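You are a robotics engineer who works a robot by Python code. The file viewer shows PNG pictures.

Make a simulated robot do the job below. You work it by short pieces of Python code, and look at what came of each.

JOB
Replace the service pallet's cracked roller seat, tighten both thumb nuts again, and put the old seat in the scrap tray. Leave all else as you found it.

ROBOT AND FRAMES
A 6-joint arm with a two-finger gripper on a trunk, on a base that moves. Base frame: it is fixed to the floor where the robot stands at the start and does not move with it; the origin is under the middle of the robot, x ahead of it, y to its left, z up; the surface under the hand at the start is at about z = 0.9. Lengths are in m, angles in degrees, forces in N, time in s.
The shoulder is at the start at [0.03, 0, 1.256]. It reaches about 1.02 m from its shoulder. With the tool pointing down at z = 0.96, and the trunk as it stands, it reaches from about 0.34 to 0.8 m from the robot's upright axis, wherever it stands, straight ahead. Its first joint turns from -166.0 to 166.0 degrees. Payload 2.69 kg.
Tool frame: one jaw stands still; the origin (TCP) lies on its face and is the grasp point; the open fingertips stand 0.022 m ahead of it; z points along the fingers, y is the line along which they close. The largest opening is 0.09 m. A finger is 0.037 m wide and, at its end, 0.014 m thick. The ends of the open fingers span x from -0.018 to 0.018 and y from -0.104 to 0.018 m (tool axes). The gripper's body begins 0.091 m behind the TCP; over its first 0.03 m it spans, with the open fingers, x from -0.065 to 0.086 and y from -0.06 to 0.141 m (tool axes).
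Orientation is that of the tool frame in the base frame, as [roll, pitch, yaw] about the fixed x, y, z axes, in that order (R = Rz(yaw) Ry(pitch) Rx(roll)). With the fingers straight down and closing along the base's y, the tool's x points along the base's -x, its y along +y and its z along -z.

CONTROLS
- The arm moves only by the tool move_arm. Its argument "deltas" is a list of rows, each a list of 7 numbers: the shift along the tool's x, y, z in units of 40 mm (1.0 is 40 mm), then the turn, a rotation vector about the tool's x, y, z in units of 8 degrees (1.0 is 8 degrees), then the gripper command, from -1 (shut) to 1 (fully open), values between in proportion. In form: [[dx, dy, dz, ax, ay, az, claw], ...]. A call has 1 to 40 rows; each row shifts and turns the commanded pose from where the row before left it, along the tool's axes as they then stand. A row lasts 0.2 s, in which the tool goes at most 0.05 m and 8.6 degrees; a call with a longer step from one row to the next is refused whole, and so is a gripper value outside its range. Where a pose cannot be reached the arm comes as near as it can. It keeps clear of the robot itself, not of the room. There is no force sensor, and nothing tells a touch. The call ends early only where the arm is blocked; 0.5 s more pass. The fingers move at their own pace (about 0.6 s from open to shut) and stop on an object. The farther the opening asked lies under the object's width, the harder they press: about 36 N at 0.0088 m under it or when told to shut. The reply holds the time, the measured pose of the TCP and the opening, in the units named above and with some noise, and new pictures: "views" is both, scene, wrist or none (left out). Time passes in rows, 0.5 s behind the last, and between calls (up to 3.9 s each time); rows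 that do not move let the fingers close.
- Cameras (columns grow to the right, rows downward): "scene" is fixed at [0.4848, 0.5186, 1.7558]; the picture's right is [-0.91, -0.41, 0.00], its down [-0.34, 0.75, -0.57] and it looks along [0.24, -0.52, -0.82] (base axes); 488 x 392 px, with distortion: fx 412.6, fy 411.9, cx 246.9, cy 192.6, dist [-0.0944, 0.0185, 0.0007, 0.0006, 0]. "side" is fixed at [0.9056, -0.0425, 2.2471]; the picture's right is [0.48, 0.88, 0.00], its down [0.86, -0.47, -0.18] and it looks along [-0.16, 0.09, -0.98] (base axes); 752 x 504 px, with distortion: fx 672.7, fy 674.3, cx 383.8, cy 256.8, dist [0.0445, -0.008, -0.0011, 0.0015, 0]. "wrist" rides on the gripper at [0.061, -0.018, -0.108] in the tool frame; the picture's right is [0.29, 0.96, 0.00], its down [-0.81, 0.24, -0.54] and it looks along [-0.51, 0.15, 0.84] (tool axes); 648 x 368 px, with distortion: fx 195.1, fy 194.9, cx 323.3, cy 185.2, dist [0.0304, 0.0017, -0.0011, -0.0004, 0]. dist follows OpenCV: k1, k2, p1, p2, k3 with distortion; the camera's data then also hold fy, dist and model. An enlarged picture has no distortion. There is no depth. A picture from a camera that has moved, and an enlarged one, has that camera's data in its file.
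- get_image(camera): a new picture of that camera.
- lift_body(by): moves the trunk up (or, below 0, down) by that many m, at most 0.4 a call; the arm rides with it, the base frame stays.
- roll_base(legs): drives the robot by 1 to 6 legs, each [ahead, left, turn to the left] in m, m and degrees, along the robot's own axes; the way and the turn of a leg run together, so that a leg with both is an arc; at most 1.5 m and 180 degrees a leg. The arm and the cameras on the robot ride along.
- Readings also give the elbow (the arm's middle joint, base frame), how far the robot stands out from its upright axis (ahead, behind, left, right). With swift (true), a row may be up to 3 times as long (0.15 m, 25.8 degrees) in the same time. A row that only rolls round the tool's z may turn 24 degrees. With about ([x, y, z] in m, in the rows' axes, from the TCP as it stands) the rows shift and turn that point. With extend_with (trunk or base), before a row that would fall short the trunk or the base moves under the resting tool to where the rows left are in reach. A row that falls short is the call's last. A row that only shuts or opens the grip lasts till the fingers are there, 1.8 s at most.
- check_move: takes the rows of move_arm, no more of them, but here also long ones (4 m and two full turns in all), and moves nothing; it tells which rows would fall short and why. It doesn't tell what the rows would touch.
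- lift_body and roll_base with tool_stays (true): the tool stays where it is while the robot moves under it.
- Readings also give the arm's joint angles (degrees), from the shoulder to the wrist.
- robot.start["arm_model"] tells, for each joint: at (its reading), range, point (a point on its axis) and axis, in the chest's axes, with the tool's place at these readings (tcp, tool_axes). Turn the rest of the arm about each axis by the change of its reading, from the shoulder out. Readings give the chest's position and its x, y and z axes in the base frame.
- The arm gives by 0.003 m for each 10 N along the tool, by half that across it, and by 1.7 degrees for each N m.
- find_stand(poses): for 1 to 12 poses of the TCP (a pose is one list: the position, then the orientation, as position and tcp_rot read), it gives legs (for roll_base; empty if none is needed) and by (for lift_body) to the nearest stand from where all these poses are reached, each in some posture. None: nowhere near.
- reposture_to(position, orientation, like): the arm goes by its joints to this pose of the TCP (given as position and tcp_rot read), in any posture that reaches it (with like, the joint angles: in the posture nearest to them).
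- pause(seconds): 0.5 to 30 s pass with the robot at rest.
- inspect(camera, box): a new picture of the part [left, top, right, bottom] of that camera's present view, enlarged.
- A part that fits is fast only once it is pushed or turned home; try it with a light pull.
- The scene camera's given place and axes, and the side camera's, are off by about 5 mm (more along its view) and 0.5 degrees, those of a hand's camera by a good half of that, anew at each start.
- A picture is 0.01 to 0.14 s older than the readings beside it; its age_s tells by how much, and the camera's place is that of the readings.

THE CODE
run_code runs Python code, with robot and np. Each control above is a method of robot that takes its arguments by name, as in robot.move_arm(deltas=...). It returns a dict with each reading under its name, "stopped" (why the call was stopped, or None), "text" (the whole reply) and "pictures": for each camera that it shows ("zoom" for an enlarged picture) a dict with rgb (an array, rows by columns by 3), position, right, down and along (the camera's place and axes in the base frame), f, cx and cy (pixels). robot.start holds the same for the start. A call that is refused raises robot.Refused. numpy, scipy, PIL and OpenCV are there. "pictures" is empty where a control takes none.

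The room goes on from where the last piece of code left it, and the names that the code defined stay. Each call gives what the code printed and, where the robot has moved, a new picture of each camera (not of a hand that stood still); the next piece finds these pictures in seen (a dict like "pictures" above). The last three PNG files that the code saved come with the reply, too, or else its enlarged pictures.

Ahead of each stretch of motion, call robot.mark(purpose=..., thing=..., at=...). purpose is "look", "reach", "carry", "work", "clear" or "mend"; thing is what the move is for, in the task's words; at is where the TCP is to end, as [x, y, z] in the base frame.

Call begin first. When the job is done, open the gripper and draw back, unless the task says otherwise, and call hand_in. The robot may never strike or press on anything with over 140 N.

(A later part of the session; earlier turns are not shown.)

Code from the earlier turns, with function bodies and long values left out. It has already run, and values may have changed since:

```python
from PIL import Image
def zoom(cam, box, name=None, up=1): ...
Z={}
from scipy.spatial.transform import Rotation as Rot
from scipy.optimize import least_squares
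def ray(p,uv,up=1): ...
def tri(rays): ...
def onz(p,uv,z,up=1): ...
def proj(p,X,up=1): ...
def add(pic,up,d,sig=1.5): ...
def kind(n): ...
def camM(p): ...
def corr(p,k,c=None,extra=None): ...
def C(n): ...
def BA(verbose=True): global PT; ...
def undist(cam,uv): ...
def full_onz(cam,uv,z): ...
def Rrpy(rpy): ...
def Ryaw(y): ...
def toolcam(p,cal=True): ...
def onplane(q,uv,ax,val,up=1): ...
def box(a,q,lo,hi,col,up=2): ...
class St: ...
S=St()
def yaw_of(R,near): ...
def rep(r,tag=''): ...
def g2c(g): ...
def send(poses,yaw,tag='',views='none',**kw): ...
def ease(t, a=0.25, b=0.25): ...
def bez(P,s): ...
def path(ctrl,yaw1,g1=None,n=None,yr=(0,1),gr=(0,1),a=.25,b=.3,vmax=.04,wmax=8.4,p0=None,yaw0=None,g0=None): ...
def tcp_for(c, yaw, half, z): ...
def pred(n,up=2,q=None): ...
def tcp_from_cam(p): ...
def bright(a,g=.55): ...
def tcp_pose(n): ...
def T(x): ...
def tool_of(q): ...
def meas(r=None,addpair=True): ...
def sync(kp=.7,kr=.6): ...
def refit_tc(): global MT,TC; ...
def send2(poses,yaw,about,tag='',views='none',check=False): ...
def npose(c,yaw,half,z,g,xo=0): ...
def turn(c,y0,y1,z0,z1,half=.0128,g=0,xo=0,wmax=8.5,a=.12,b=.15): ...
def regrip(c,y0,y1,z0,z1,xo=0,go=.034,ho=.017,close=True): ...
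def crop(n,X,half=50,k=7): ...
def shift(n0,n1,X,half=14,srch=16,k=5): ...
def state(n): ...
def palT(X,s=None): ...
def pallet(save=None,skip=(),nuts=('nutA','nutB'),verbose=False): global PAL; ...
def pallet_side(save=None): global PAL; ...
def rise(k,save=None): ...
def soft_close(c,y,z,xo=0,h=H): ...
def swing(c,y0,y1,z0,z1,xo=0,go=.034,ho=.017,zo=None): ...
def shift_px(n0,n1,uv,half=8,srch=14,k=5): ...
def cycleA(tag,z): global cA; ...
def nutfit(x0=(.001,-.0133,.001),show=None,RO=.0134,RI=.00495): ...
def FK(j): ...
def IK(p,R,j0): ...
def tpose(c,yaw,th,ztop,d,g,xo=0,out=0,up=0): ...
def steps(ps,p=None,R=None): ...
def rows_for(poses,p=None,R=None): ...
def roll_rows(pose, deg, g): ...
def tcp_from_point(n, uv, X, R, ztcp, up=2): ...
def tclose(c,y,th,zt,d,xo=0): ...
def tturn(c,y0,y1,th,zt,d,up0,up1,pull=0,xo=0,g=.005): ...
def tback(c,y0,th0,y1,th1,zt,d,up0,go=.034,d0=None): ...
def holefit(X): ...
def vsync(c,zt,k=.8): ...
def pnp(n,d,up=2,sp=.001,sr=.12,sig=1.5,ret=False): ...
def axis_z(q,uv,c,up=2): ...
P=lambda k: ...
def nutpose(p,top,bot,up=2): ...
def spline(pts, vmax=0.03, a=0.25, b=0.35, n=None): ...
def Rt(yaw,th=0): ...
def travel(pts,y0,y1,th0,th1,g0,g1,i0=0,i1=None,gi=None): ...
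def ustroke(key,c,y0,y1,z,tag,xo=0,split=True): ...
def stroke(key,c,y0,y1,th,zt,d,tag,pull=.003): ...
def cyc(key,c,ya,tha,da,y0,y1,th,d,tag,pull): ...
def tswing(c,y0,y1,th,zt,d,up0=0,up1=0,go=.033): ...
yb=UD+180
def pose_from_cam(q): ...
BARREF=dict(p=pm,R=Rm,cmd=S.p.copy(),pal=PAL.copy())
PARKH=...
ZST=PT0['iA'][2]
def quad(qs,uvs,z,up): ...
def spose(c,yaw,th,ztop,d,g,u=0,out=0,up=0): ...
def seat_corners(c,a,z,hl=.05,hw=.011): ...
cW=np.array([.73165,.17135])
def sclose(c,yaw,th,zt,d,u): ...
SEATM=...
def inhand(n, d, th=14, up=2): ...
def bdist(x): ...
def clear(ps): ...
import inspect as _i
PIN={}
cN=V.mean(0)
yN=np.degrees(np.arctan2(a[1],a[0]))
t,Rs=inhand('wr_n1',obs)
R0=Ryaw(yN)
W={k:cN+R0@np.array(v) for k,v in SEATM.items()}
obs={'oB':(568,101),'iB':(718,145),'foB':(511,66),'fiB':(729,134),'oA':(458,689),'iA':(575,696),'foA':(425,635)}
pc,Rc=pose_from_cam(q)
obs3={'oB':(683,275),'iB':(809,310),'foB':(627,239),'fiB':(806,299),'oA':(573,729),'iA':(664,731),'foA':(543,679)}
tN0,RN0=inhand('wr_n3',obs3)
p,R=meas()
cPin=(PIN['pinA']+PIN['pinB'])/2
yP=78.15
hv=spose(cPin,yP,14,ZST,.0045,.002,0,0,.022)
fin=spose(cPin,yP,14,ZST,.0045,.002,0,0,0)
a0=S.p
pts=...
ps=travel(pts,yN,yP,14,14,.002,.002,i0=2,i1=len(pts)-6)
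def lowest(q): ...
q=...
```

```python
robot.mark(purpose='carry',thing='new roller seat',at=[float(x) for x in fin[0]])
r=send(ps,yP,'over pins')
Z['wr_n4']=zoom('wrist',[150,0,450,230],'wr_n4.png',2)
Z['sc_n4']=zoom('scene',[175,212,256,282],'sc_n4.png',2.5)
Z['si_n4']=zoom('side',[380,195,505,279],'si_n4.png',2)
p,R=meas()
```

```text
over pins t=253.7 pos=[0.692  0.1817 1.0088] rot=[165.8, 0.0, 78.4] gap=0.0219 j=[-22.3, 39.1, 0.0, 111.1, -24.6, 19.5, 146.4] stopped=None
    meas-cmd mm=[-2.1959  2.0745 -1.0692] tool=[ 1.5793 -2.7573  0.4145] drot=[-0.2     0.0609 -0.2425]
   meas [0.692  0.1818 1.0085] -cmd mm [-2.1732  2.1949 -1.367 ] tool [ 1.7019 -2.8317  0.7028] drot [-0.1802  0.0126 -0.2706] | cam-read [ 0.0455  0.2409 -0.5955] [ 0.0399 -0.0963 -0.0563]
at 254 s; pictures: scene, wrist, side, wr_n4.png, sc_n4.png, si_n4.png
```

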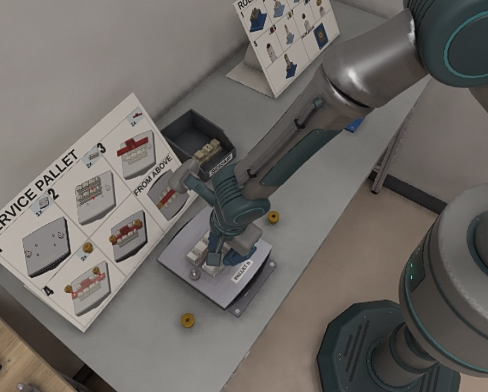

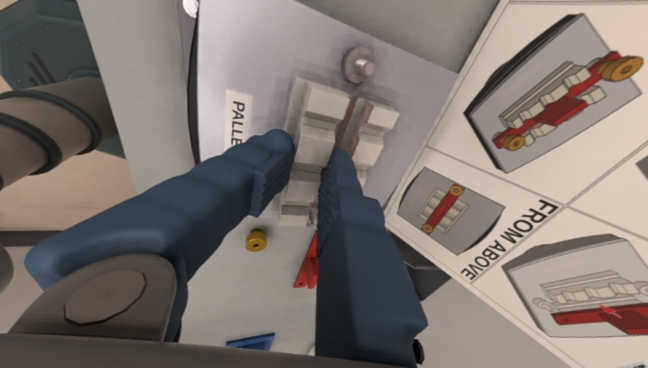

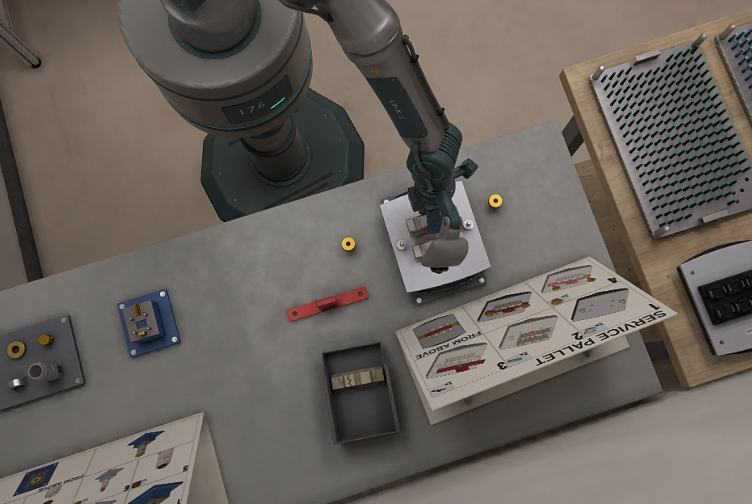

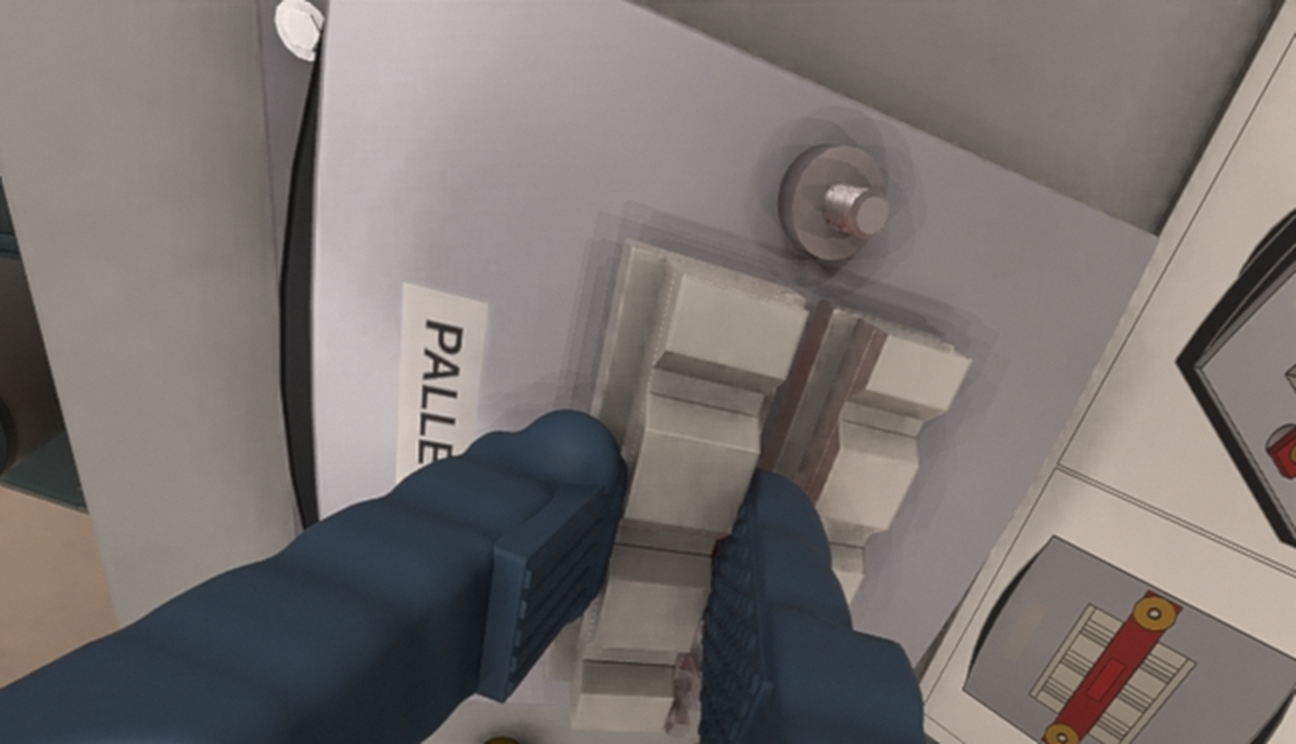

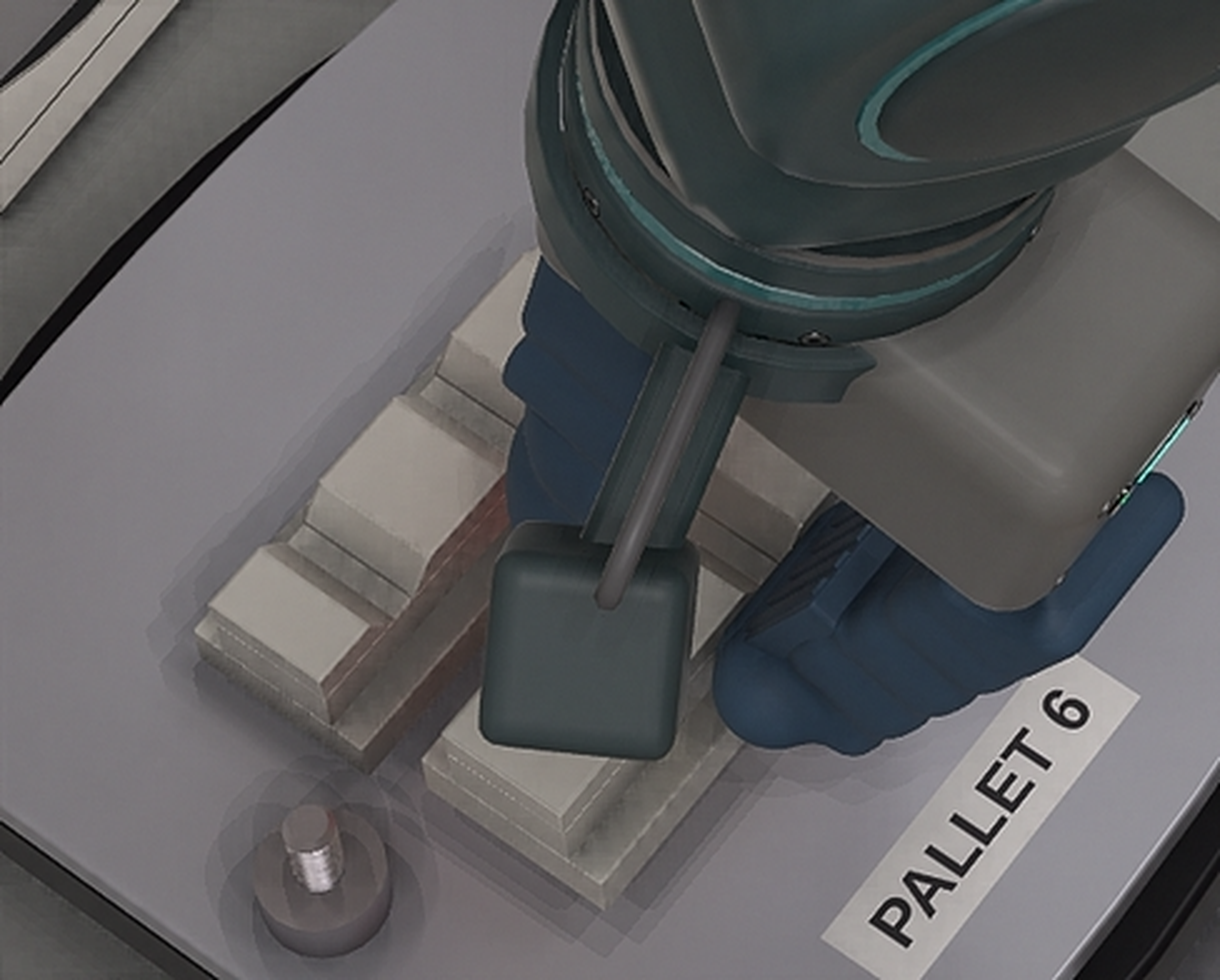

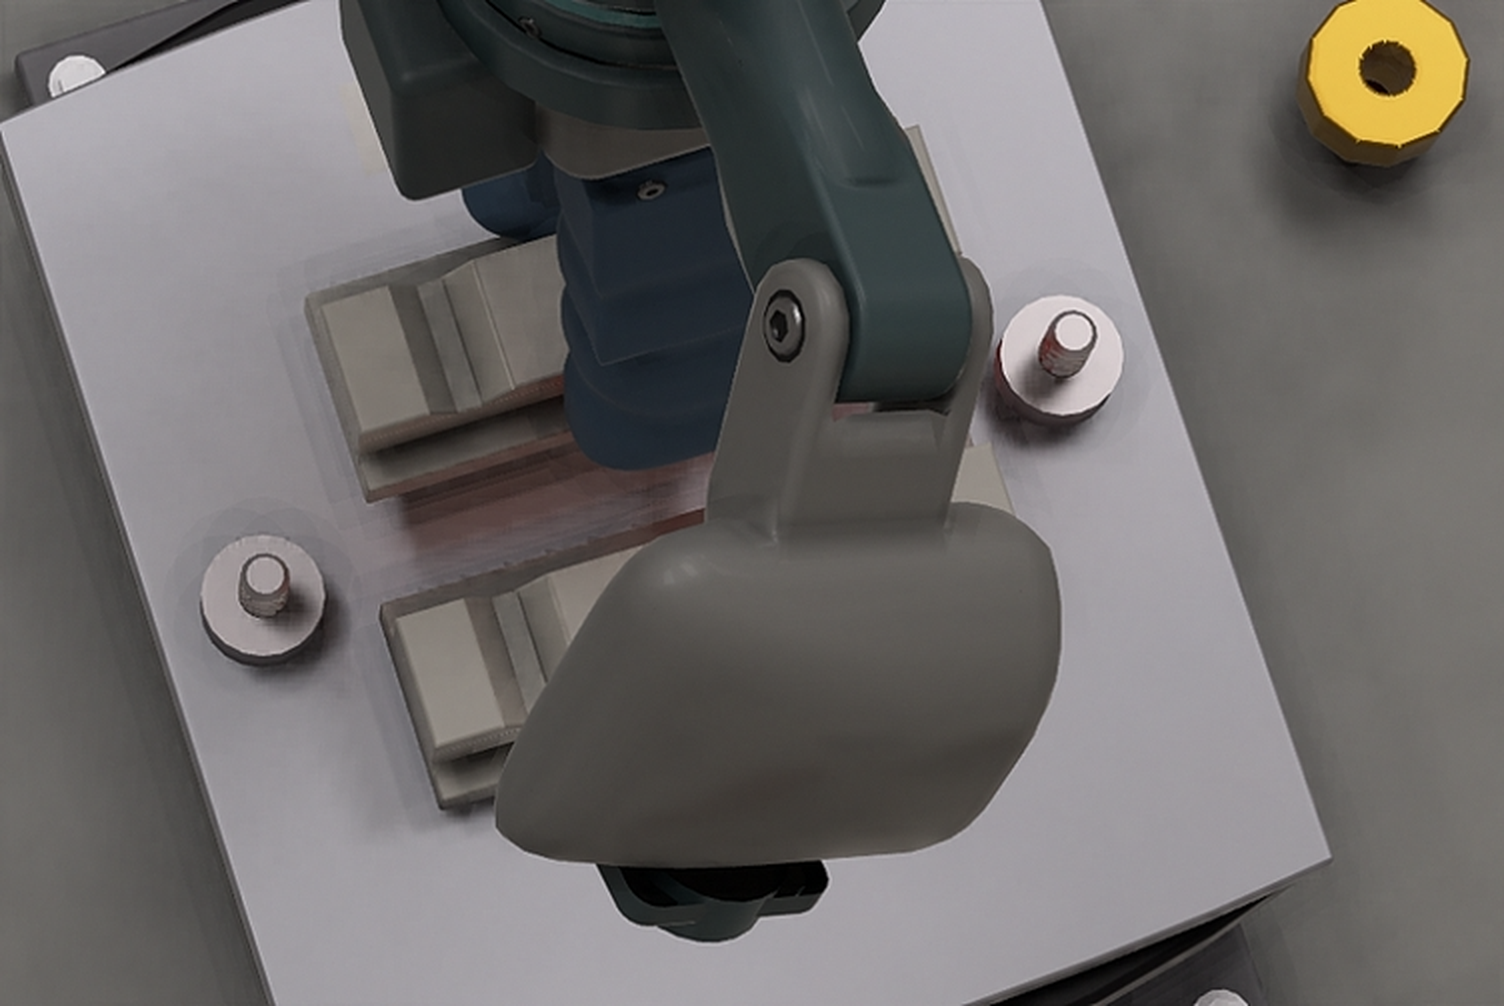

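```python
SM=dict(SEATM); SM.update(fiA=(-.05,.017,.016),boB=(.05,-.017,.0255),biA=(-.05,.017,.0255))
def seatfit(obs,c0,y0,z0,show=True):
    # obs: list of (cam, up, {corner:uv}, sigma)
    def f(x):
        Rm=Ryaw(y0)@Rot.from_rotvec(x[3:]).as_matrix(); out=[]
        for q,up,d,sg in obs:
            X=np.array([SM[k] for k in d])@Rm.T+x[:3]; out.append(((proj(q,X,up)-np.array(list(d.values()),float))/sg).ravel())
        return np.r_[np.concatenate(out),x[3:]/np.radians(2)]
    s=least_squares(f,np.r_[c0[:2],z0,0,0,0],x_scale=[1e-3]*3+[1e-2]*3)
    if show: print('seat',s.x[:3],'rel mm',np.round(Ryaw(y0).T@(s.x[:3]-np.r_[c0[:2],ZST])*1000,2),'rot deg',np.round(np.degrees(s.x[3:]),2),'res',np.round(s.fun[:-3],1))
    return s.x
oS=(C('si_n4'),2,{'oA':(320,306),'iA':(359,433),'foA':(306,296),'foB':(917,126),'biA':(367,502)},1.5)
oC=(C('sc_n4'),2.5,{'oB':(562,818),'iB':(441,741),'foB':(604,879),'fiB':(423,757),'boB':(606,908)},1.5)
x1=seatfit([oS,oC],cPin,yP,ZST+.021)
Wc=seat_corners(cW,77.85,ZST)
print({k:proj(corr(Z['wr_n4'],'wrist'),v,2) for k,v in Wc.items()}, proj(corr(Z['wr_n4'],'wrist'),PIN['studB'],2))
for k in ['lab1','lab2','lab3','lab4']: print(k,proj(corr(Z['wr_n4'],'wrist'),P(k),2),proj(C('sc_n4'),P(k),2.5))
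print(quad(C('si_e'),[(399,619),(436,748),(988,444),(1032,571)],ZST,2))
```

```text
seat [0.6845 0.1834 1.    ] rel mm [  1.68  -0.68 -18.84] rot deg [-0.51 -0.29  0.33] res [  0.5  -1.2   1.8   0.3   0.2  -1.4 -12.8  -3.7  -0.3   1.6  -1.8  -0.4  -0.2  -4.9  -3.3   4.4  -2.9   0.4  -1.8   2.5]
{'oA': array([[741.1109, 690.6896]]), 'iA': array([[808.4497, 694.9294]]), 'oB': array([[892.2016, 337.6074]]), 'iB': array([[975.3701, 363.2303]])} [[876.1296 216.1287]]
lab1 [[398.1953 539.2572]] [[1140.7666  696.5133]]
lab2 [[466.8341 548.1135]] [[1056.5682  640.6737]]
lab3 [[410.1479 286.4711]] [[906.3995 994.1646]]
lab4 [[491.8767 305.774 ]] [[821.7273 937.9849]]
(array([0.7317, 0.1713, 0.9811]), np.float64(77.81165790163368), np.float64(0.0995116973240334), np.float64(0.021801638339146105))
at 254 s; pictures: none, as the robot has not moved
```

```python
oS=(C('si_n4'),2,{'oA':(320,306),'iA':(359,433),'foA':(306,296),'oB':(917,126),'biA':(367,502)},1.5)
x1=seatfit([oS,oC],cPin,yP,ZST+.021)
qW,xW=pnp('wr_n4',[(PIN['studB'],(870,214)),(Wc['oB'],(887,335)),(Wc['iB'],(971,361)),(P('lab3'),(404,283)),(P('lab4'),(488,303))],ret=True)
obs4={'oB':(683,275),'iB':(809,310),'foB':(627,239),'fiB':(806,299),'oA':(573,729),'foA':(543,679)}
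oW=(qW,2,obs4,1.5)
x2=seatfit([oW],cPin,yP,ZST+.021)
x3=seatfit([oS,oC,oW],cPin,yP,ZST+.021)
pc,Rc=pose_from_cam(qW); print(pc,p,S.p, np.degrees(Rot.from_matrix(S.R.T@Rc).as_rotvec()))
for q,up,d,sg in (oS,oC):
    Rm=Ryaw(yP)@Rot.from_rotvec(x3[3:]).as_matrix()
    print({k:np.round(proj(q,Rm@np.array(SM[k])+x3[:3],up)[0],1) for k in SM})
```

```text
seat [0.6844 0.1833 1.0009] rel mm [  1.56  -0.66 -19.76] rot deg [-0.52 -1.26 -0.13] res [ 0.5 -1.1  2.6  0.3 -1.1 -0.9  0.6  0.4 -1.1  2.2  0.2 -0.3  1.3 -4.3 -0.4  3.4 -0.8  0.2  1.4  0.9]
wr_n4 pose fix mm [ 0.8768 -0.2981  0.5011] [-0.023  -0.0287  0.033 ] res px [ 0.6 -0.6  0.2  0.2 -0.4 -0.   0.9  0.7 -1.1  0.1]
seat [0.6841 0.1841 1.0017] rel mm [  2.26  -1.16 -20.56] rot deg [ 1.45  1.14 -0.5 ] res [-0.5 -0.7  0.2  0.3  0.7  2.5  0.4 -2.2 -0.7 -0.4 -0.3  0.4]
seat [0.6843 0.1834 1.0004] rel mm [  1.69  -0.82 -19.26] rot deg [ 0.08 -0.2  -0.09] res [ 0.6 -0.6  2.5  0.9  0.  -1.5  1.3 -0.9  0.4  1.2  0.  -0.5  1.2 -4.1 -0.8  4.5 -1.1  1.9  0.9  2.9 -0.5  0.  -1.4  1.5  2.7  5.4 -0.1  1.1 -1.  -0.2  0.3
  1.2]
[0.693  0.1816 1.0087] [0.692  0.1818 1.0085] [0.6942 0.1796 1.0099] [-0.1932 -0.0438 -0.3347]
{'oA': array([320.9, 305.1]), 'iA': array([362.8, 434.4]), 'oB': array([918.9, 124.7]), 'iB': array([962.5, 252.9]), 'foB': array([896.5, 115.7]), 'fiB': array([962.9, 311.6]), 'foA': array([306. , 293.7]), 't3o': array([668.4, 200.3]), 't3i': array([711.3, 328.9]), 'fiA': array([370.1, 491.3]), 'boB': array([890.3, 130.8]), 'biA': array([367.6, 503.8])}
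{'oA': array([975.1, 318.2]), 'iA': array([858.6, 244.5]), 'oB': array([562.1, 817.2]), 'iB': array([442.8, 734.8]), 'foB': array([602.8, 885.8]), 'fiB': array([421.3, 759.9]), 'foA': array([1008.5,  389.5]), 't3o': array([741.1, 600.9]), 't3i': array([623. , 522.3]), 'fiA': array([831.1, 276.6]), 'boB': array([607.4, 912.4]), 'biA': array([833.4, 306.8])}
at 254 s; pictures: none, as the robot has not moved
```

```python
R0=Ryaw(yP); dlt=R0@np.array([-.0018,.0008,0])
pcur=.5*(pc+p); 
S.p=pcur.copy()
seatTCP=pcur+dlt+[0,0,-.0200]     # TCP with the seat home
ps=[(pcur+dlt*.6+[0,0,-.003],S.R,S.g),(pcur+dlt+[0,0,-.008],S.R,S.g),(pcur+dlt+[0,0,-.0115],S.R,S.g)]
r=send(ps,yP,'onto pin tips')
p,R=meas()
Z['wr_n5']=zoom('wrist',[150,0,450,230],'wr_n5.png',2)
Z['sc_n5']=zoom('scene',[175,212,256,282],'sc_n5.png',2.5)
Z['si_n5']=zoom('side',[380,195,505,279],'si_n5.png',2)
```

```text
onto pin tips t=254.8 pos=[0.694  0.1783 0.9975] rot=[165.8, 0.0, 78.4] gap=0.0219 j=[-22.0, 40.3, 0.0, 111.1, -26.0, 18.4, 147.5] stopped=None
    meas-cmd mm=[ 1.0687 -1.4946  0.374 ] tool=[-1.2433  1.4031 -0.0356] drot=[-0.2     0.0609 -0.2425]
   meas [0.6935 0.1782 0.9972] -cmd mm [ 0.5881 -1.547   0.087 ] tool [-1.3933  0.8877  0.1317] drot [-0.2035  0.03   -0.3129] | cam-read [-0.9612 -0.1049 -0.574 ] [-0.0067 -0.0615 -0.141 ]
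at 255 s; pictures: scene, wrist, side, wr_n5.png, sc_n5.png, si_n5.png
```

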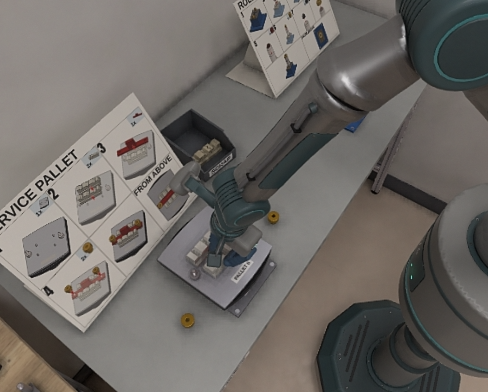

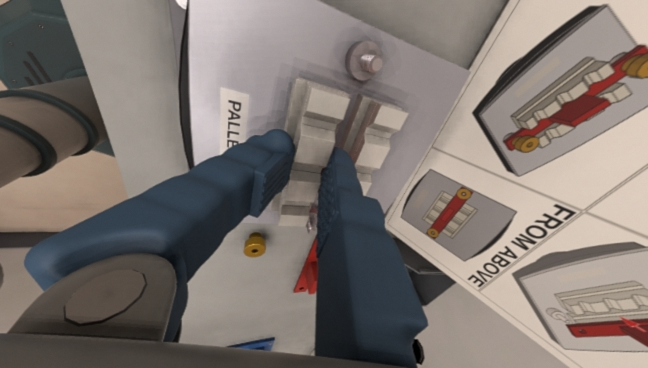

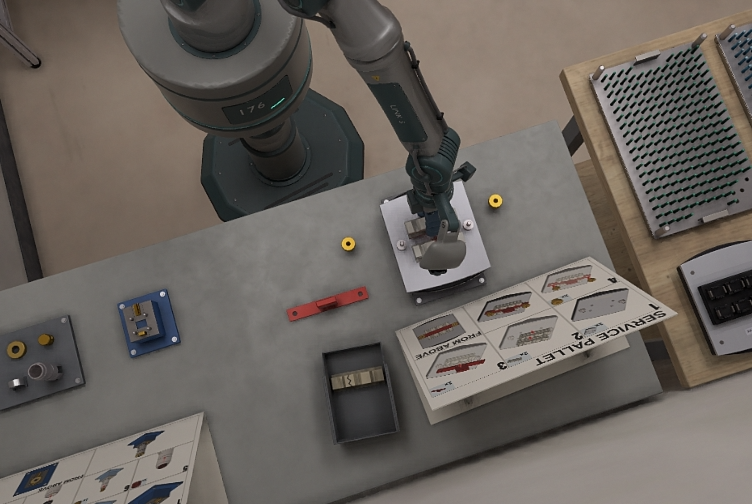

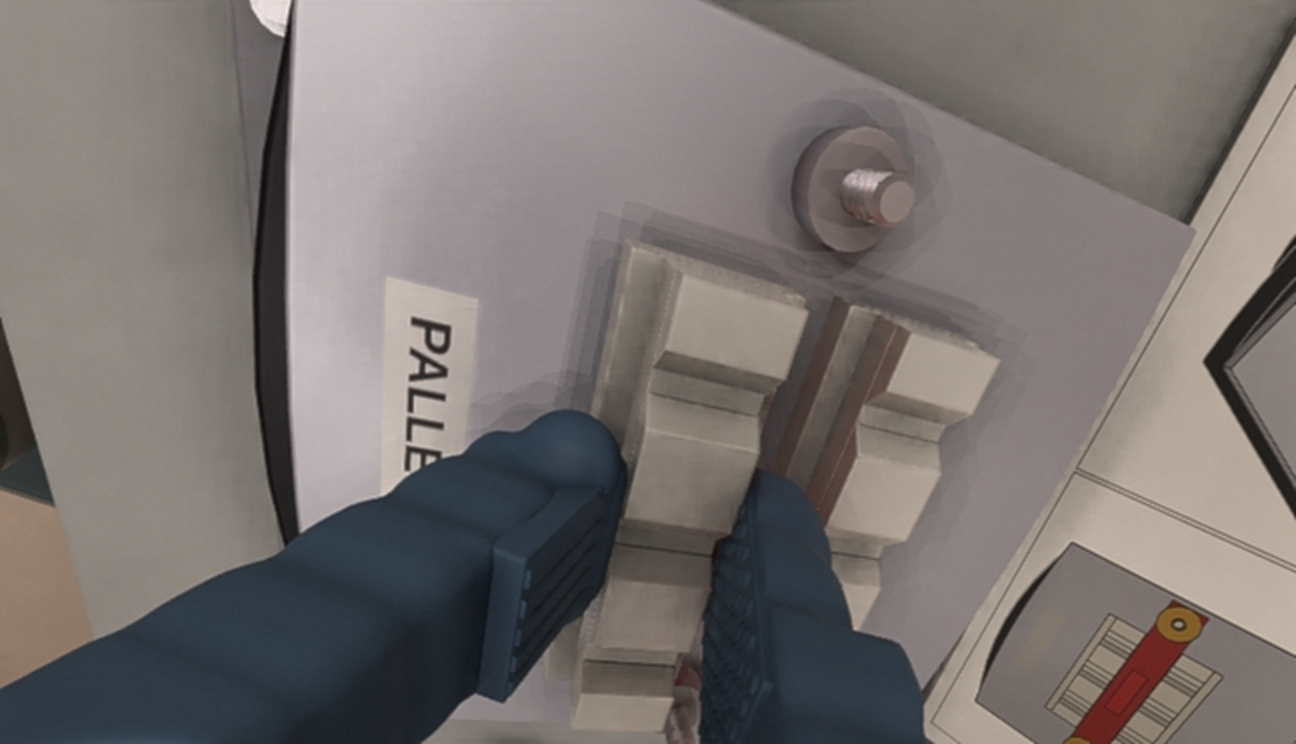

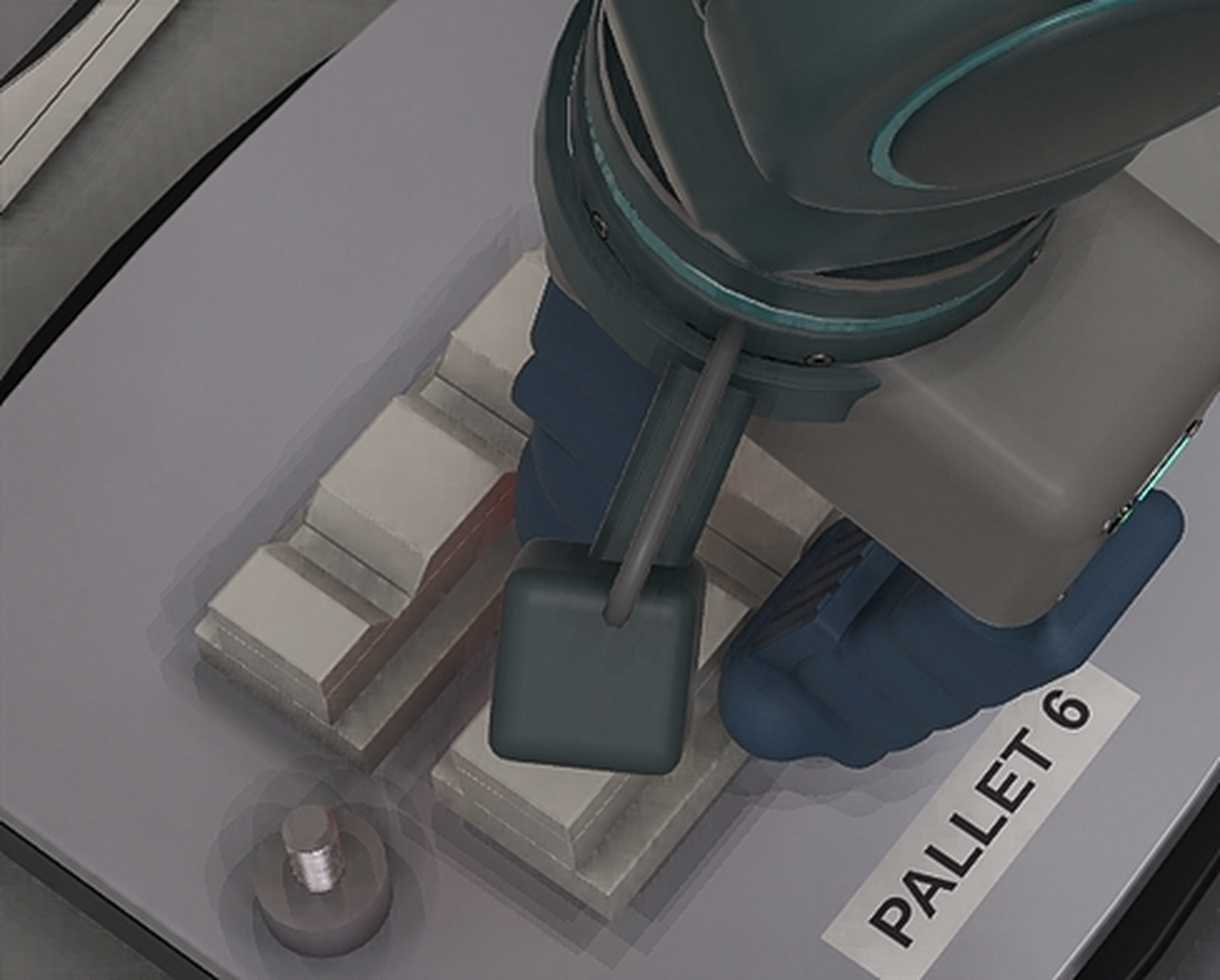

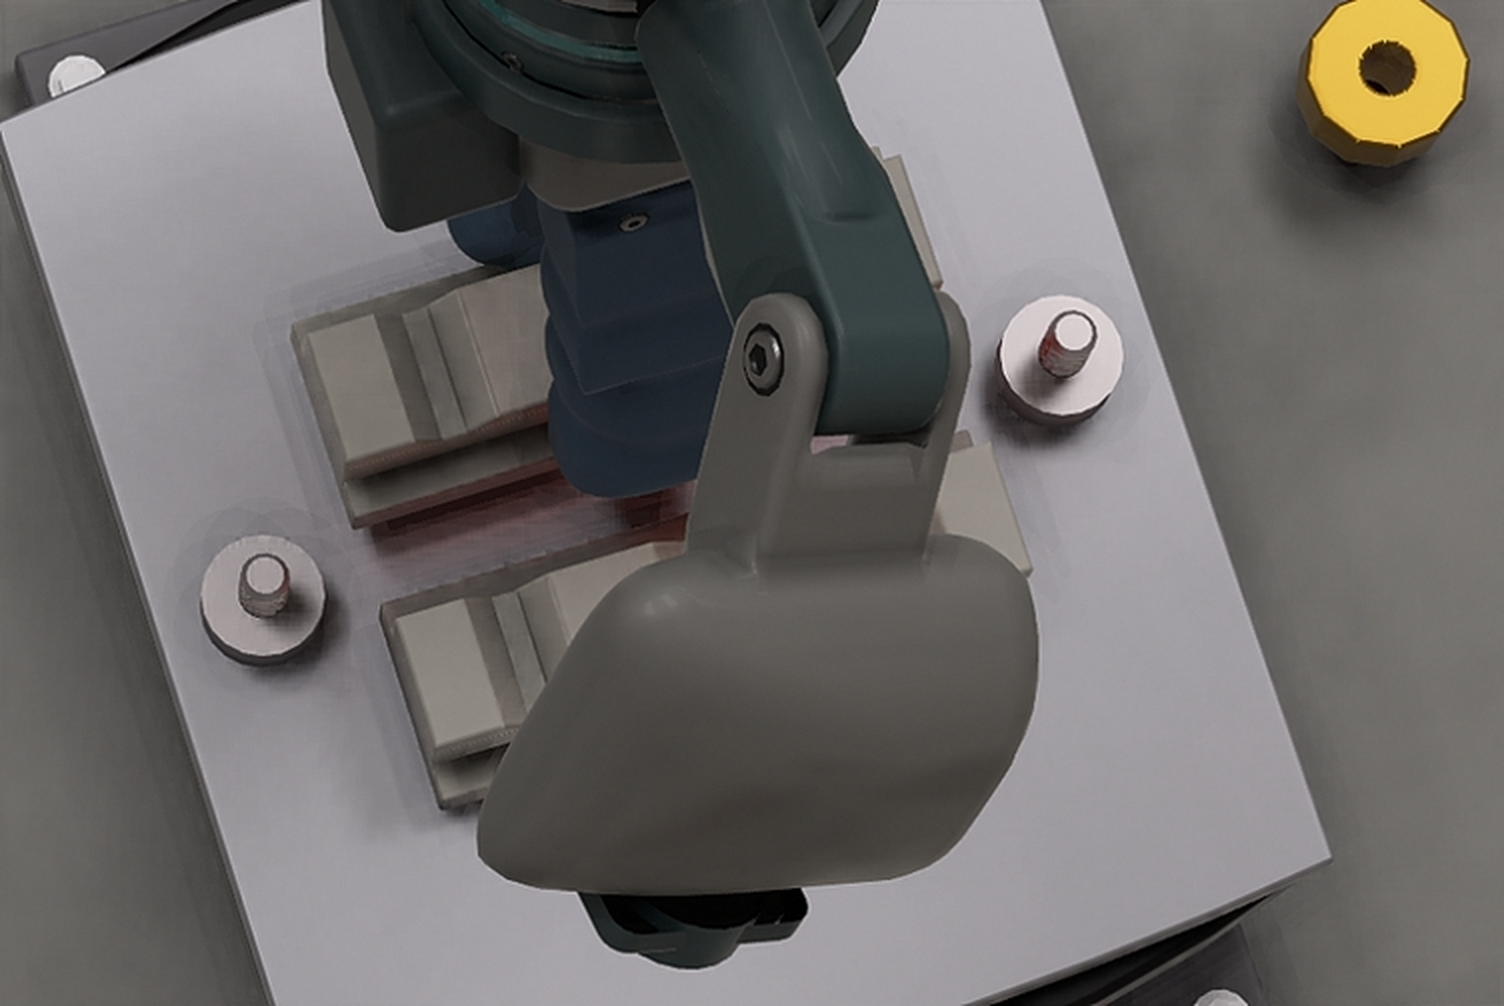

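```python
oS=(C('si_n5'),2,{'oA':(306,335),'iA':(345,461),'foA':(292,325),'oB':(900,155),'iB':(943,281),'biA':(354,530)},1.5)
oC=(C('sc_n5'),2.5,{'oB':(569,828),'iB':(449,750),'foB':(610,893),'fiB':(431,769),'boB':(612,921)},1.5)
x1=seatfit([oS,oC],cPin,yP,ZST+.009)
qW,xW=pnp('wr_n5',[(PIN['studB'],(896,200)),(Wc['oB'],(908,333)),(Wc['iB'],(1000,360)),(P('lab3'),(387,276)),(P('lab4'),(478,297))],ret=True)
oW=(qW,2,obs4,1.5)
x2=seatfit([oW],cPin,yP,ZST+.009)
x3=seatfit([oS,oC,oW],cPin,yP,ZST+.009)
pc,Rc=pose_from_cam(qW); print(pc,p,S.p)
```

```text
seat [0.6853 0.1806 0.9901] rel mm [-0.88  0.75 -9.  ] rot deg [-0.51 -0.28 -0.07] res [ 0.2 -0.8  2.   0.6 -0.  -1.2  0.   0.1  0.2  0.8 -0.5  1.2  0.5  0.2  1.9 -2.6 -0.5  1.5 -0.9  0.5  0.8  0. ]
wr_n5 pose fix mm [0.919  0.2766 1.2408] [-0.0129 -0.0329  0.0251] res px [-0.3 -0.9  2.5 -0.3 -1.2  0.8  0.5  0.1 -1.   0.6]
seat [0.6851 0.1809 0.9911] rel mm [ -0.63   0.51 -10.  ] rot deg [ 1.41  1.16 -0.58] res [-0.5 -0.7  0.2  0.3  0.7  2.5  0.4 -2.2 -0.7 -0.4 -0.3  0.4]
seat [0.6853 0.1806 0.9901] rel mm [-0.84  0.75 -8.95] rot deg [ 0.05  0.01 -0.14] res [ 0.4 -0.4  2.2  1.2  0.3 -1.5  0.2 -0.5  0.4  0.4 -0.1  0.6  0.6 -0.2  1.9 -2.5 -0.2  1.8 -0.5  1.4  1.4  0.7 -0.  -1.4 -0.6  0.4  3.   3.8  0.7 -0.1 -1.3
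 -0.8  0.1  0.5]
[0.694  0.1785 0.9982] [0.6935 0.1782 0.9972] [0.6929 0.1798 0.9971]
at 255 s; pictures: none, as the robot has not moved
```

```python
dlt=R0@np.array([.0008,-.0006,0]); pcur=.5*(pc+p); S.p=pcur.copy()
ps=[(pcur+dlt+[0,0,-dz],S.R,S.g) for dz in (.0012,.0035,.006,.0085,.0102,.0108)]
r=send(ps,yP,'seat home')
p,R=meas()
Z['wr_n6']=zoom('wrist',[150,0,450,230],'wr_n6.png',2)
Z['sc_n6']=zoom('scene',[175,212,256,282],'sc_n6.png',2.5)
Z['si_n6']=zoom('side',[380,195,505,279],'si_n6.png',2)
```

```text
seat home t=256.2 pos=[0.6933 0.18   0.9899] rot=[165.8, 0.2, 78.3] gap=0.0219 j=[-22.1, 41.4, 0.0, 110.8, -27.4, 17.7, 149.2] stopped=None
    meas-cmd mm=[-0.0599  0.7386  2.9931] tool=[ 0.7106  0.5201 -2.955 ] drot=[-0.2003 -0.1574 -0.1942]
   meas [0.6934 0.1798 0.9899] -cmd mm [0.0037 0.518  3.0411] tool [ 0.5077  0.636  -2.9756] drot [-0.2411 -0.16   -0.1803] | cam-read [ 0.1271 -0.4411  0.096 ] [-0.0816 -0.0054  0.028 ]
at 256 s; pictures: scene, wrist, side, wr_n6.png, sc_n6.png, si_n6.png
```

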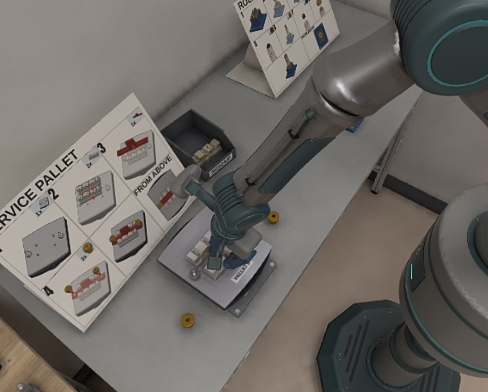

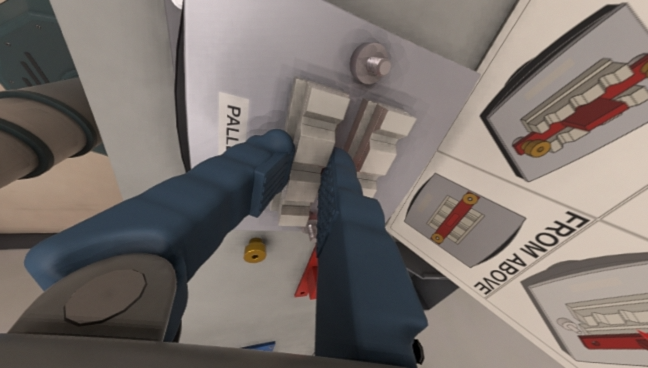

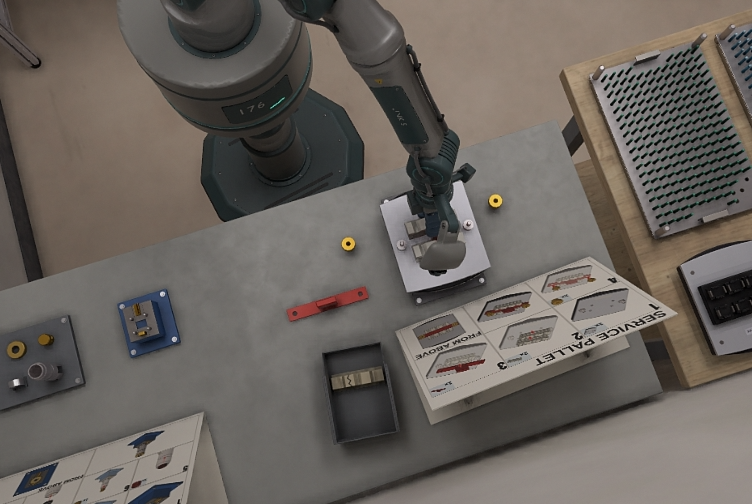

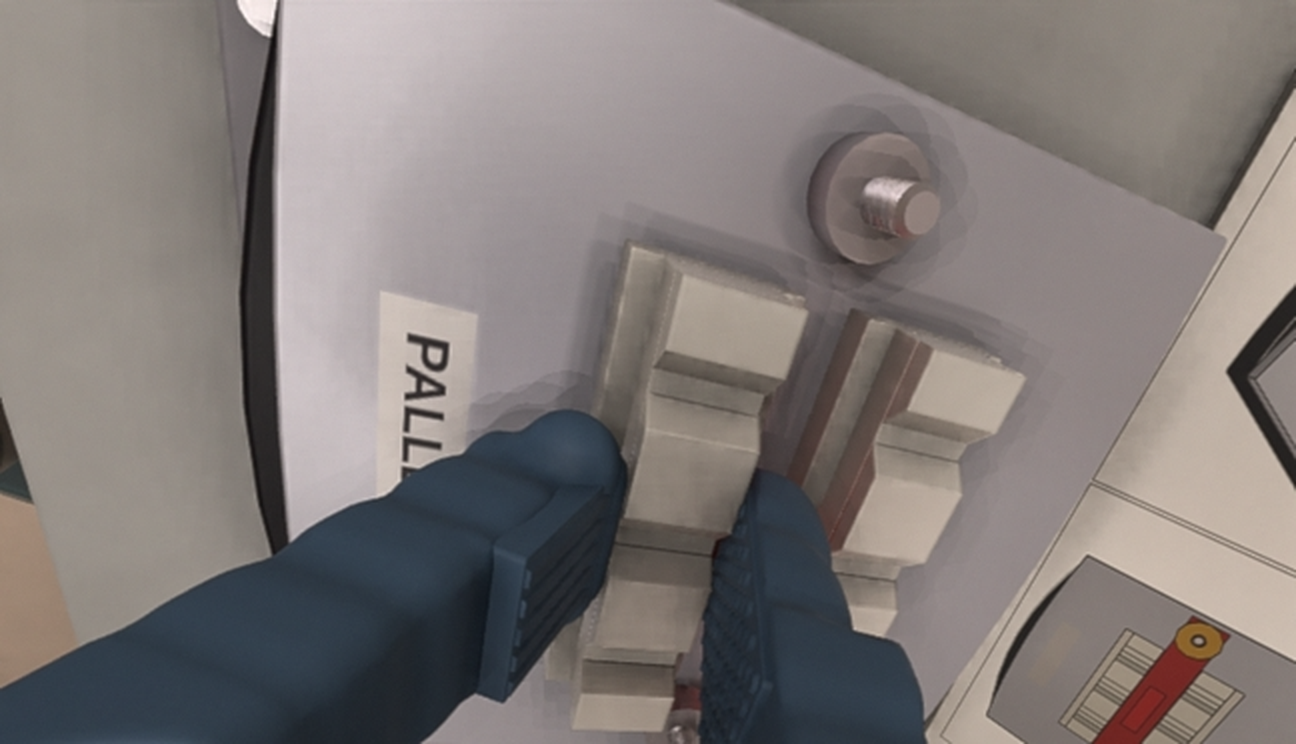

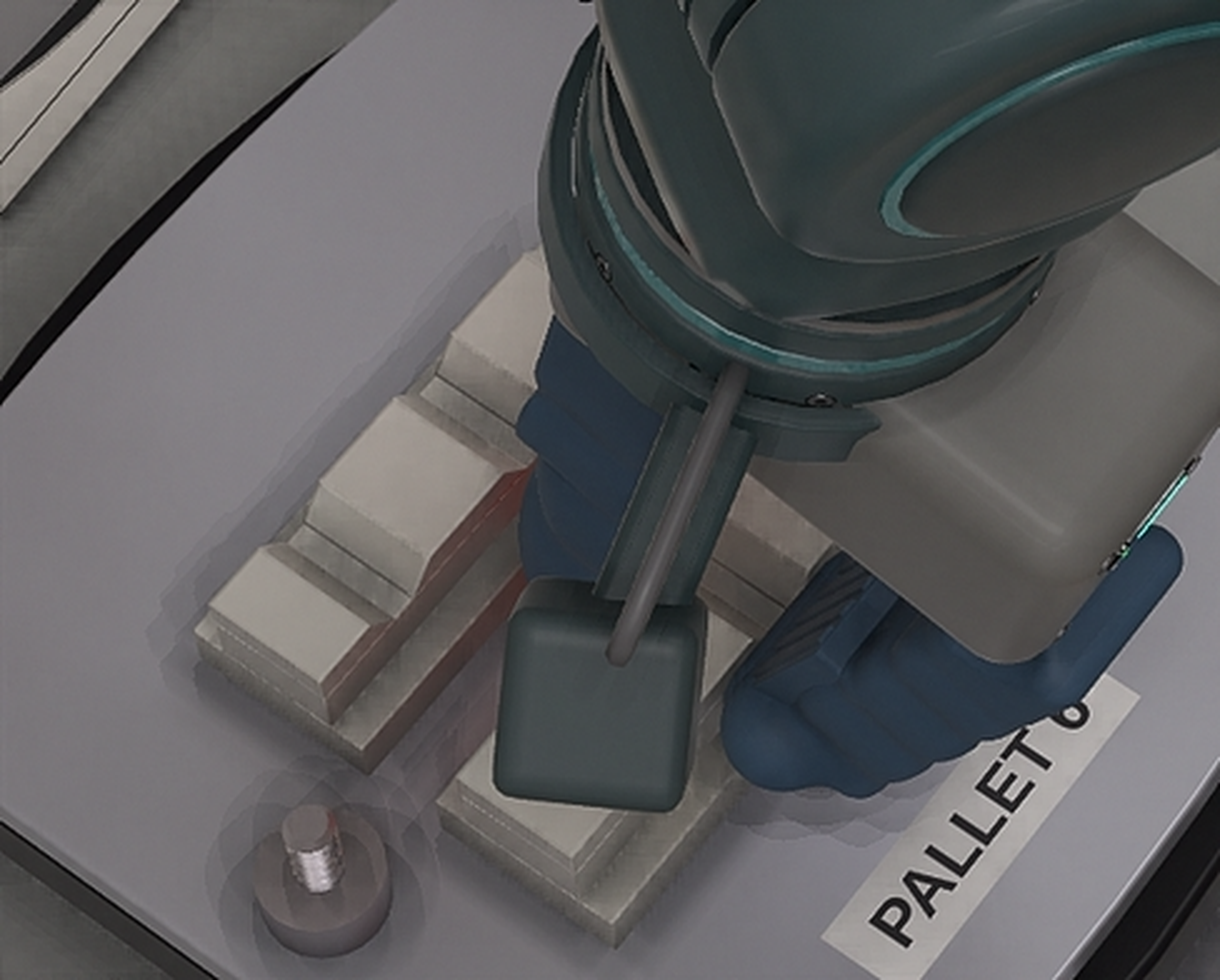

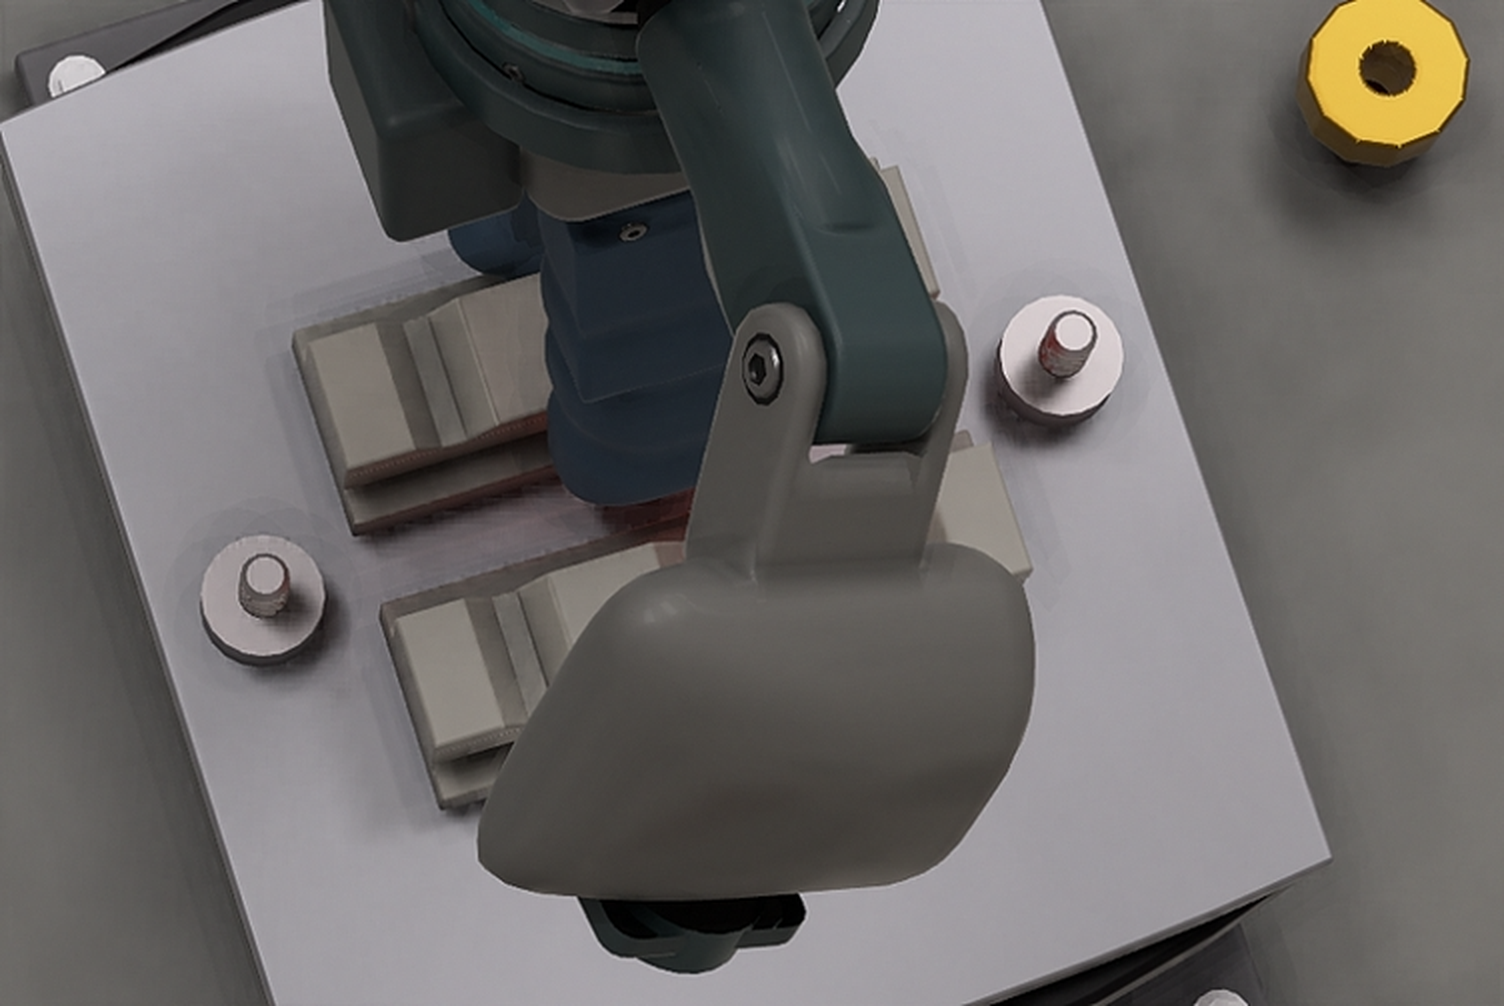

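```python
oS=(C('si_n6'),2,{'oA':(308,342),'iA':(345,469),'foA':(293,331),'oB':(897,165),'iB':(940,291),'biA':(355,535)},1.5)
oC=(C('sc_n6'),2.5,{'oB':(573,856),'iB':(454,778),'foB':(614,920),'fiB':(437,797),'boB':(616,947)},1.5)
x1=seatfit([oS,oC],cPin,yP,ZST)
qW,xW=pnp('wr_n6',[(PIN['studB'],(922,212)),(Wc['oB'],(932,348)),(Wc['iB'],(1026,376)),(P('lab3'),(381,291)),(P('lab4'),(477,312))],ret=True)
x3=seatfit([oS,oC,(qW,2,obs4,1.5)],cPin,yP,ZST)
print('white');xw=seatfit([(C('si_n6'),2,{'oA':(399,619),'iA':(436,748),'oB':(988,444),'iB':(1032,571),'foA':(381,606),'biA':(443,809)},1.5),(C('sc_n6'),2.5,{'oB':(323,683),'iB':(207,606),'foB':(368,748),'fiB':(193,630),'boB':(371,774)},1.5)],cW,77.85,ZST)
def crop(n,box,up):
    im=Image.fromarray(Z[n]['rgb']); im=im.resize((int(im.width*up),int(im.height*up)),Image.LANCZOS); return im.crop(box)
A=crop('sc_o1',(380,700,760,980),2.5); B=crop('sc_n6',(380,700,760,980),2.5)
o=Image.new('RGB',(760,280)); o.paste(A,(0,0)); o.paste(B,(380,0)); o.resize((1520,560),Image.LANCZOS).save('cmp.png')
```

```text
seat [0.685  0.1812 0.982 ] rel mm [-0.33  0.33 -0.88] rot deg [ 0.02 -0.36  0.02] res [-0.5 -0.4  2.3  0.1 -0.2 -0.8  0.4 -0.1  0.1  0.3 -1.4  1.5  0.1 -0.2  1.6 -2.4 -0.6  1.5 -1.2  0.6  1.   0.5]
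wr_n6 pose fix mm [ 0.062  -0.3225 -0.4766] [-0.0429 -0.004   0.0623] res px [-1.2 -2.5  1.5  0.8 -1.   0.8  1.1  0.3 -0.4  0.9]
seat [0.6849 0.1813 0.9817] rel mm [-0.28  0.23 -0.53] rot deg [0.44 0.15 0.  ] res [-0.5 -0.1  2.2  0.4  0.2 -1.1  0.5 -0.8  0.2 -0.2 -0.7  0.8  0.3 -0.1  1.8 -2.  -0.4  2.3 -1.   1.8  1.2  1.8  0.4 -0.5 -0.1  1.   2.9  4.1  0.8 -0.  -0.9
 -0.4  0.2  0.7]
white
seat [0.7318 0.1714 0.9818] rel mm [ 0.07  0.18 -0.63] rot deg [ 0.08 -0.94 -0.21] res [-1.3  0.2  1.7  0.5  1.5 -1.1  0.9 -0.2 -0.5 -1.2 -2.1  2.3 -0.7 -0.3  1.8 -1.1 -2.   0.9  0.7 -0.3  0.7  1. ]
at 256 s; pictures: cmp.png
```

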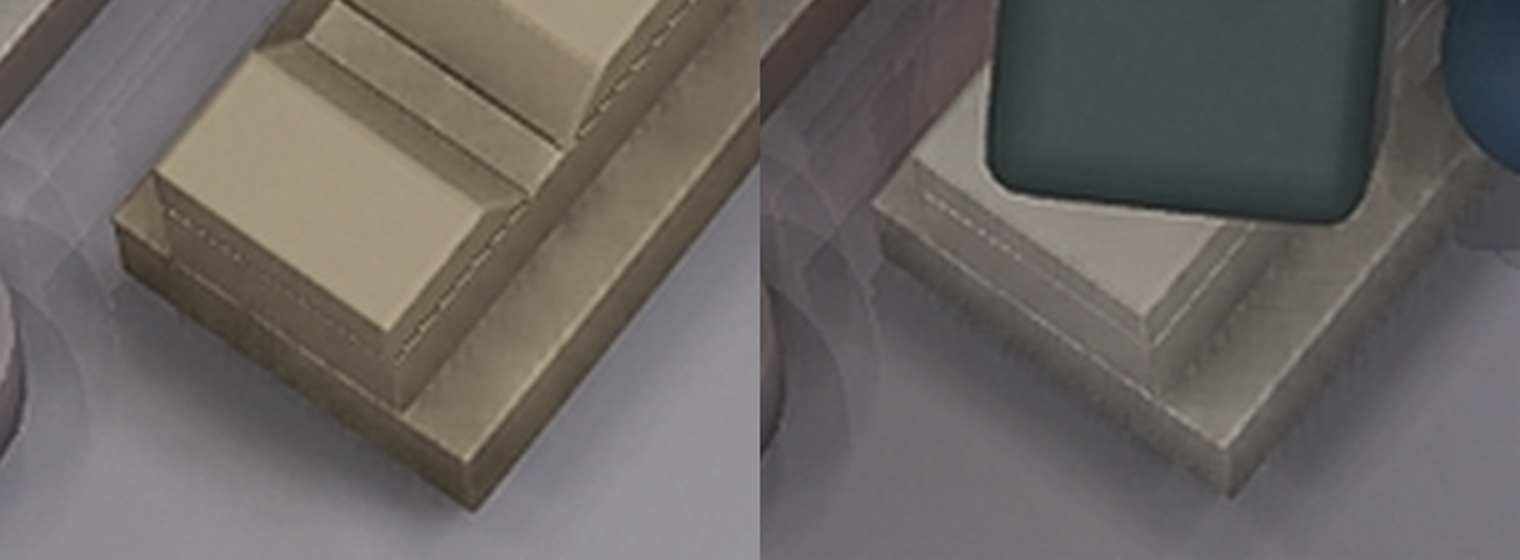

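```python
Z['si_b']=zoom('side',[278,272,378,338],'si_b.png',2)
Z['sc_b']=zoom('scene',[222,150,292,210],'sc_b.png',2)
print(PARKH,BARREF,yb)
```

```text
{'p': array([ 0.7118, -0.0707,  0.9413]), 'R': array([[-0.2076, -0.9782, -0.0023],
       [-0.9782,  0.2075,  0.0015],
       [-0.001 ,  0.0026, -1.    ]])} {'p': array([0.7026, 0.1763, 1.0037]), 'R': array([[-0.2074, -0.9783, -0.0026],
       [-0.9783,  0.2074, -0.0003],
       [ 0.0009,  0.0025, -1.    ]]), 'cmd': array([0.7022, 0.178 , 1.0038]), 'pal': array([-0.0008, -0.0002, -0.0141])} 258.10487140693397
at 256 s; pictures: si_b.png, sc_b.png
```

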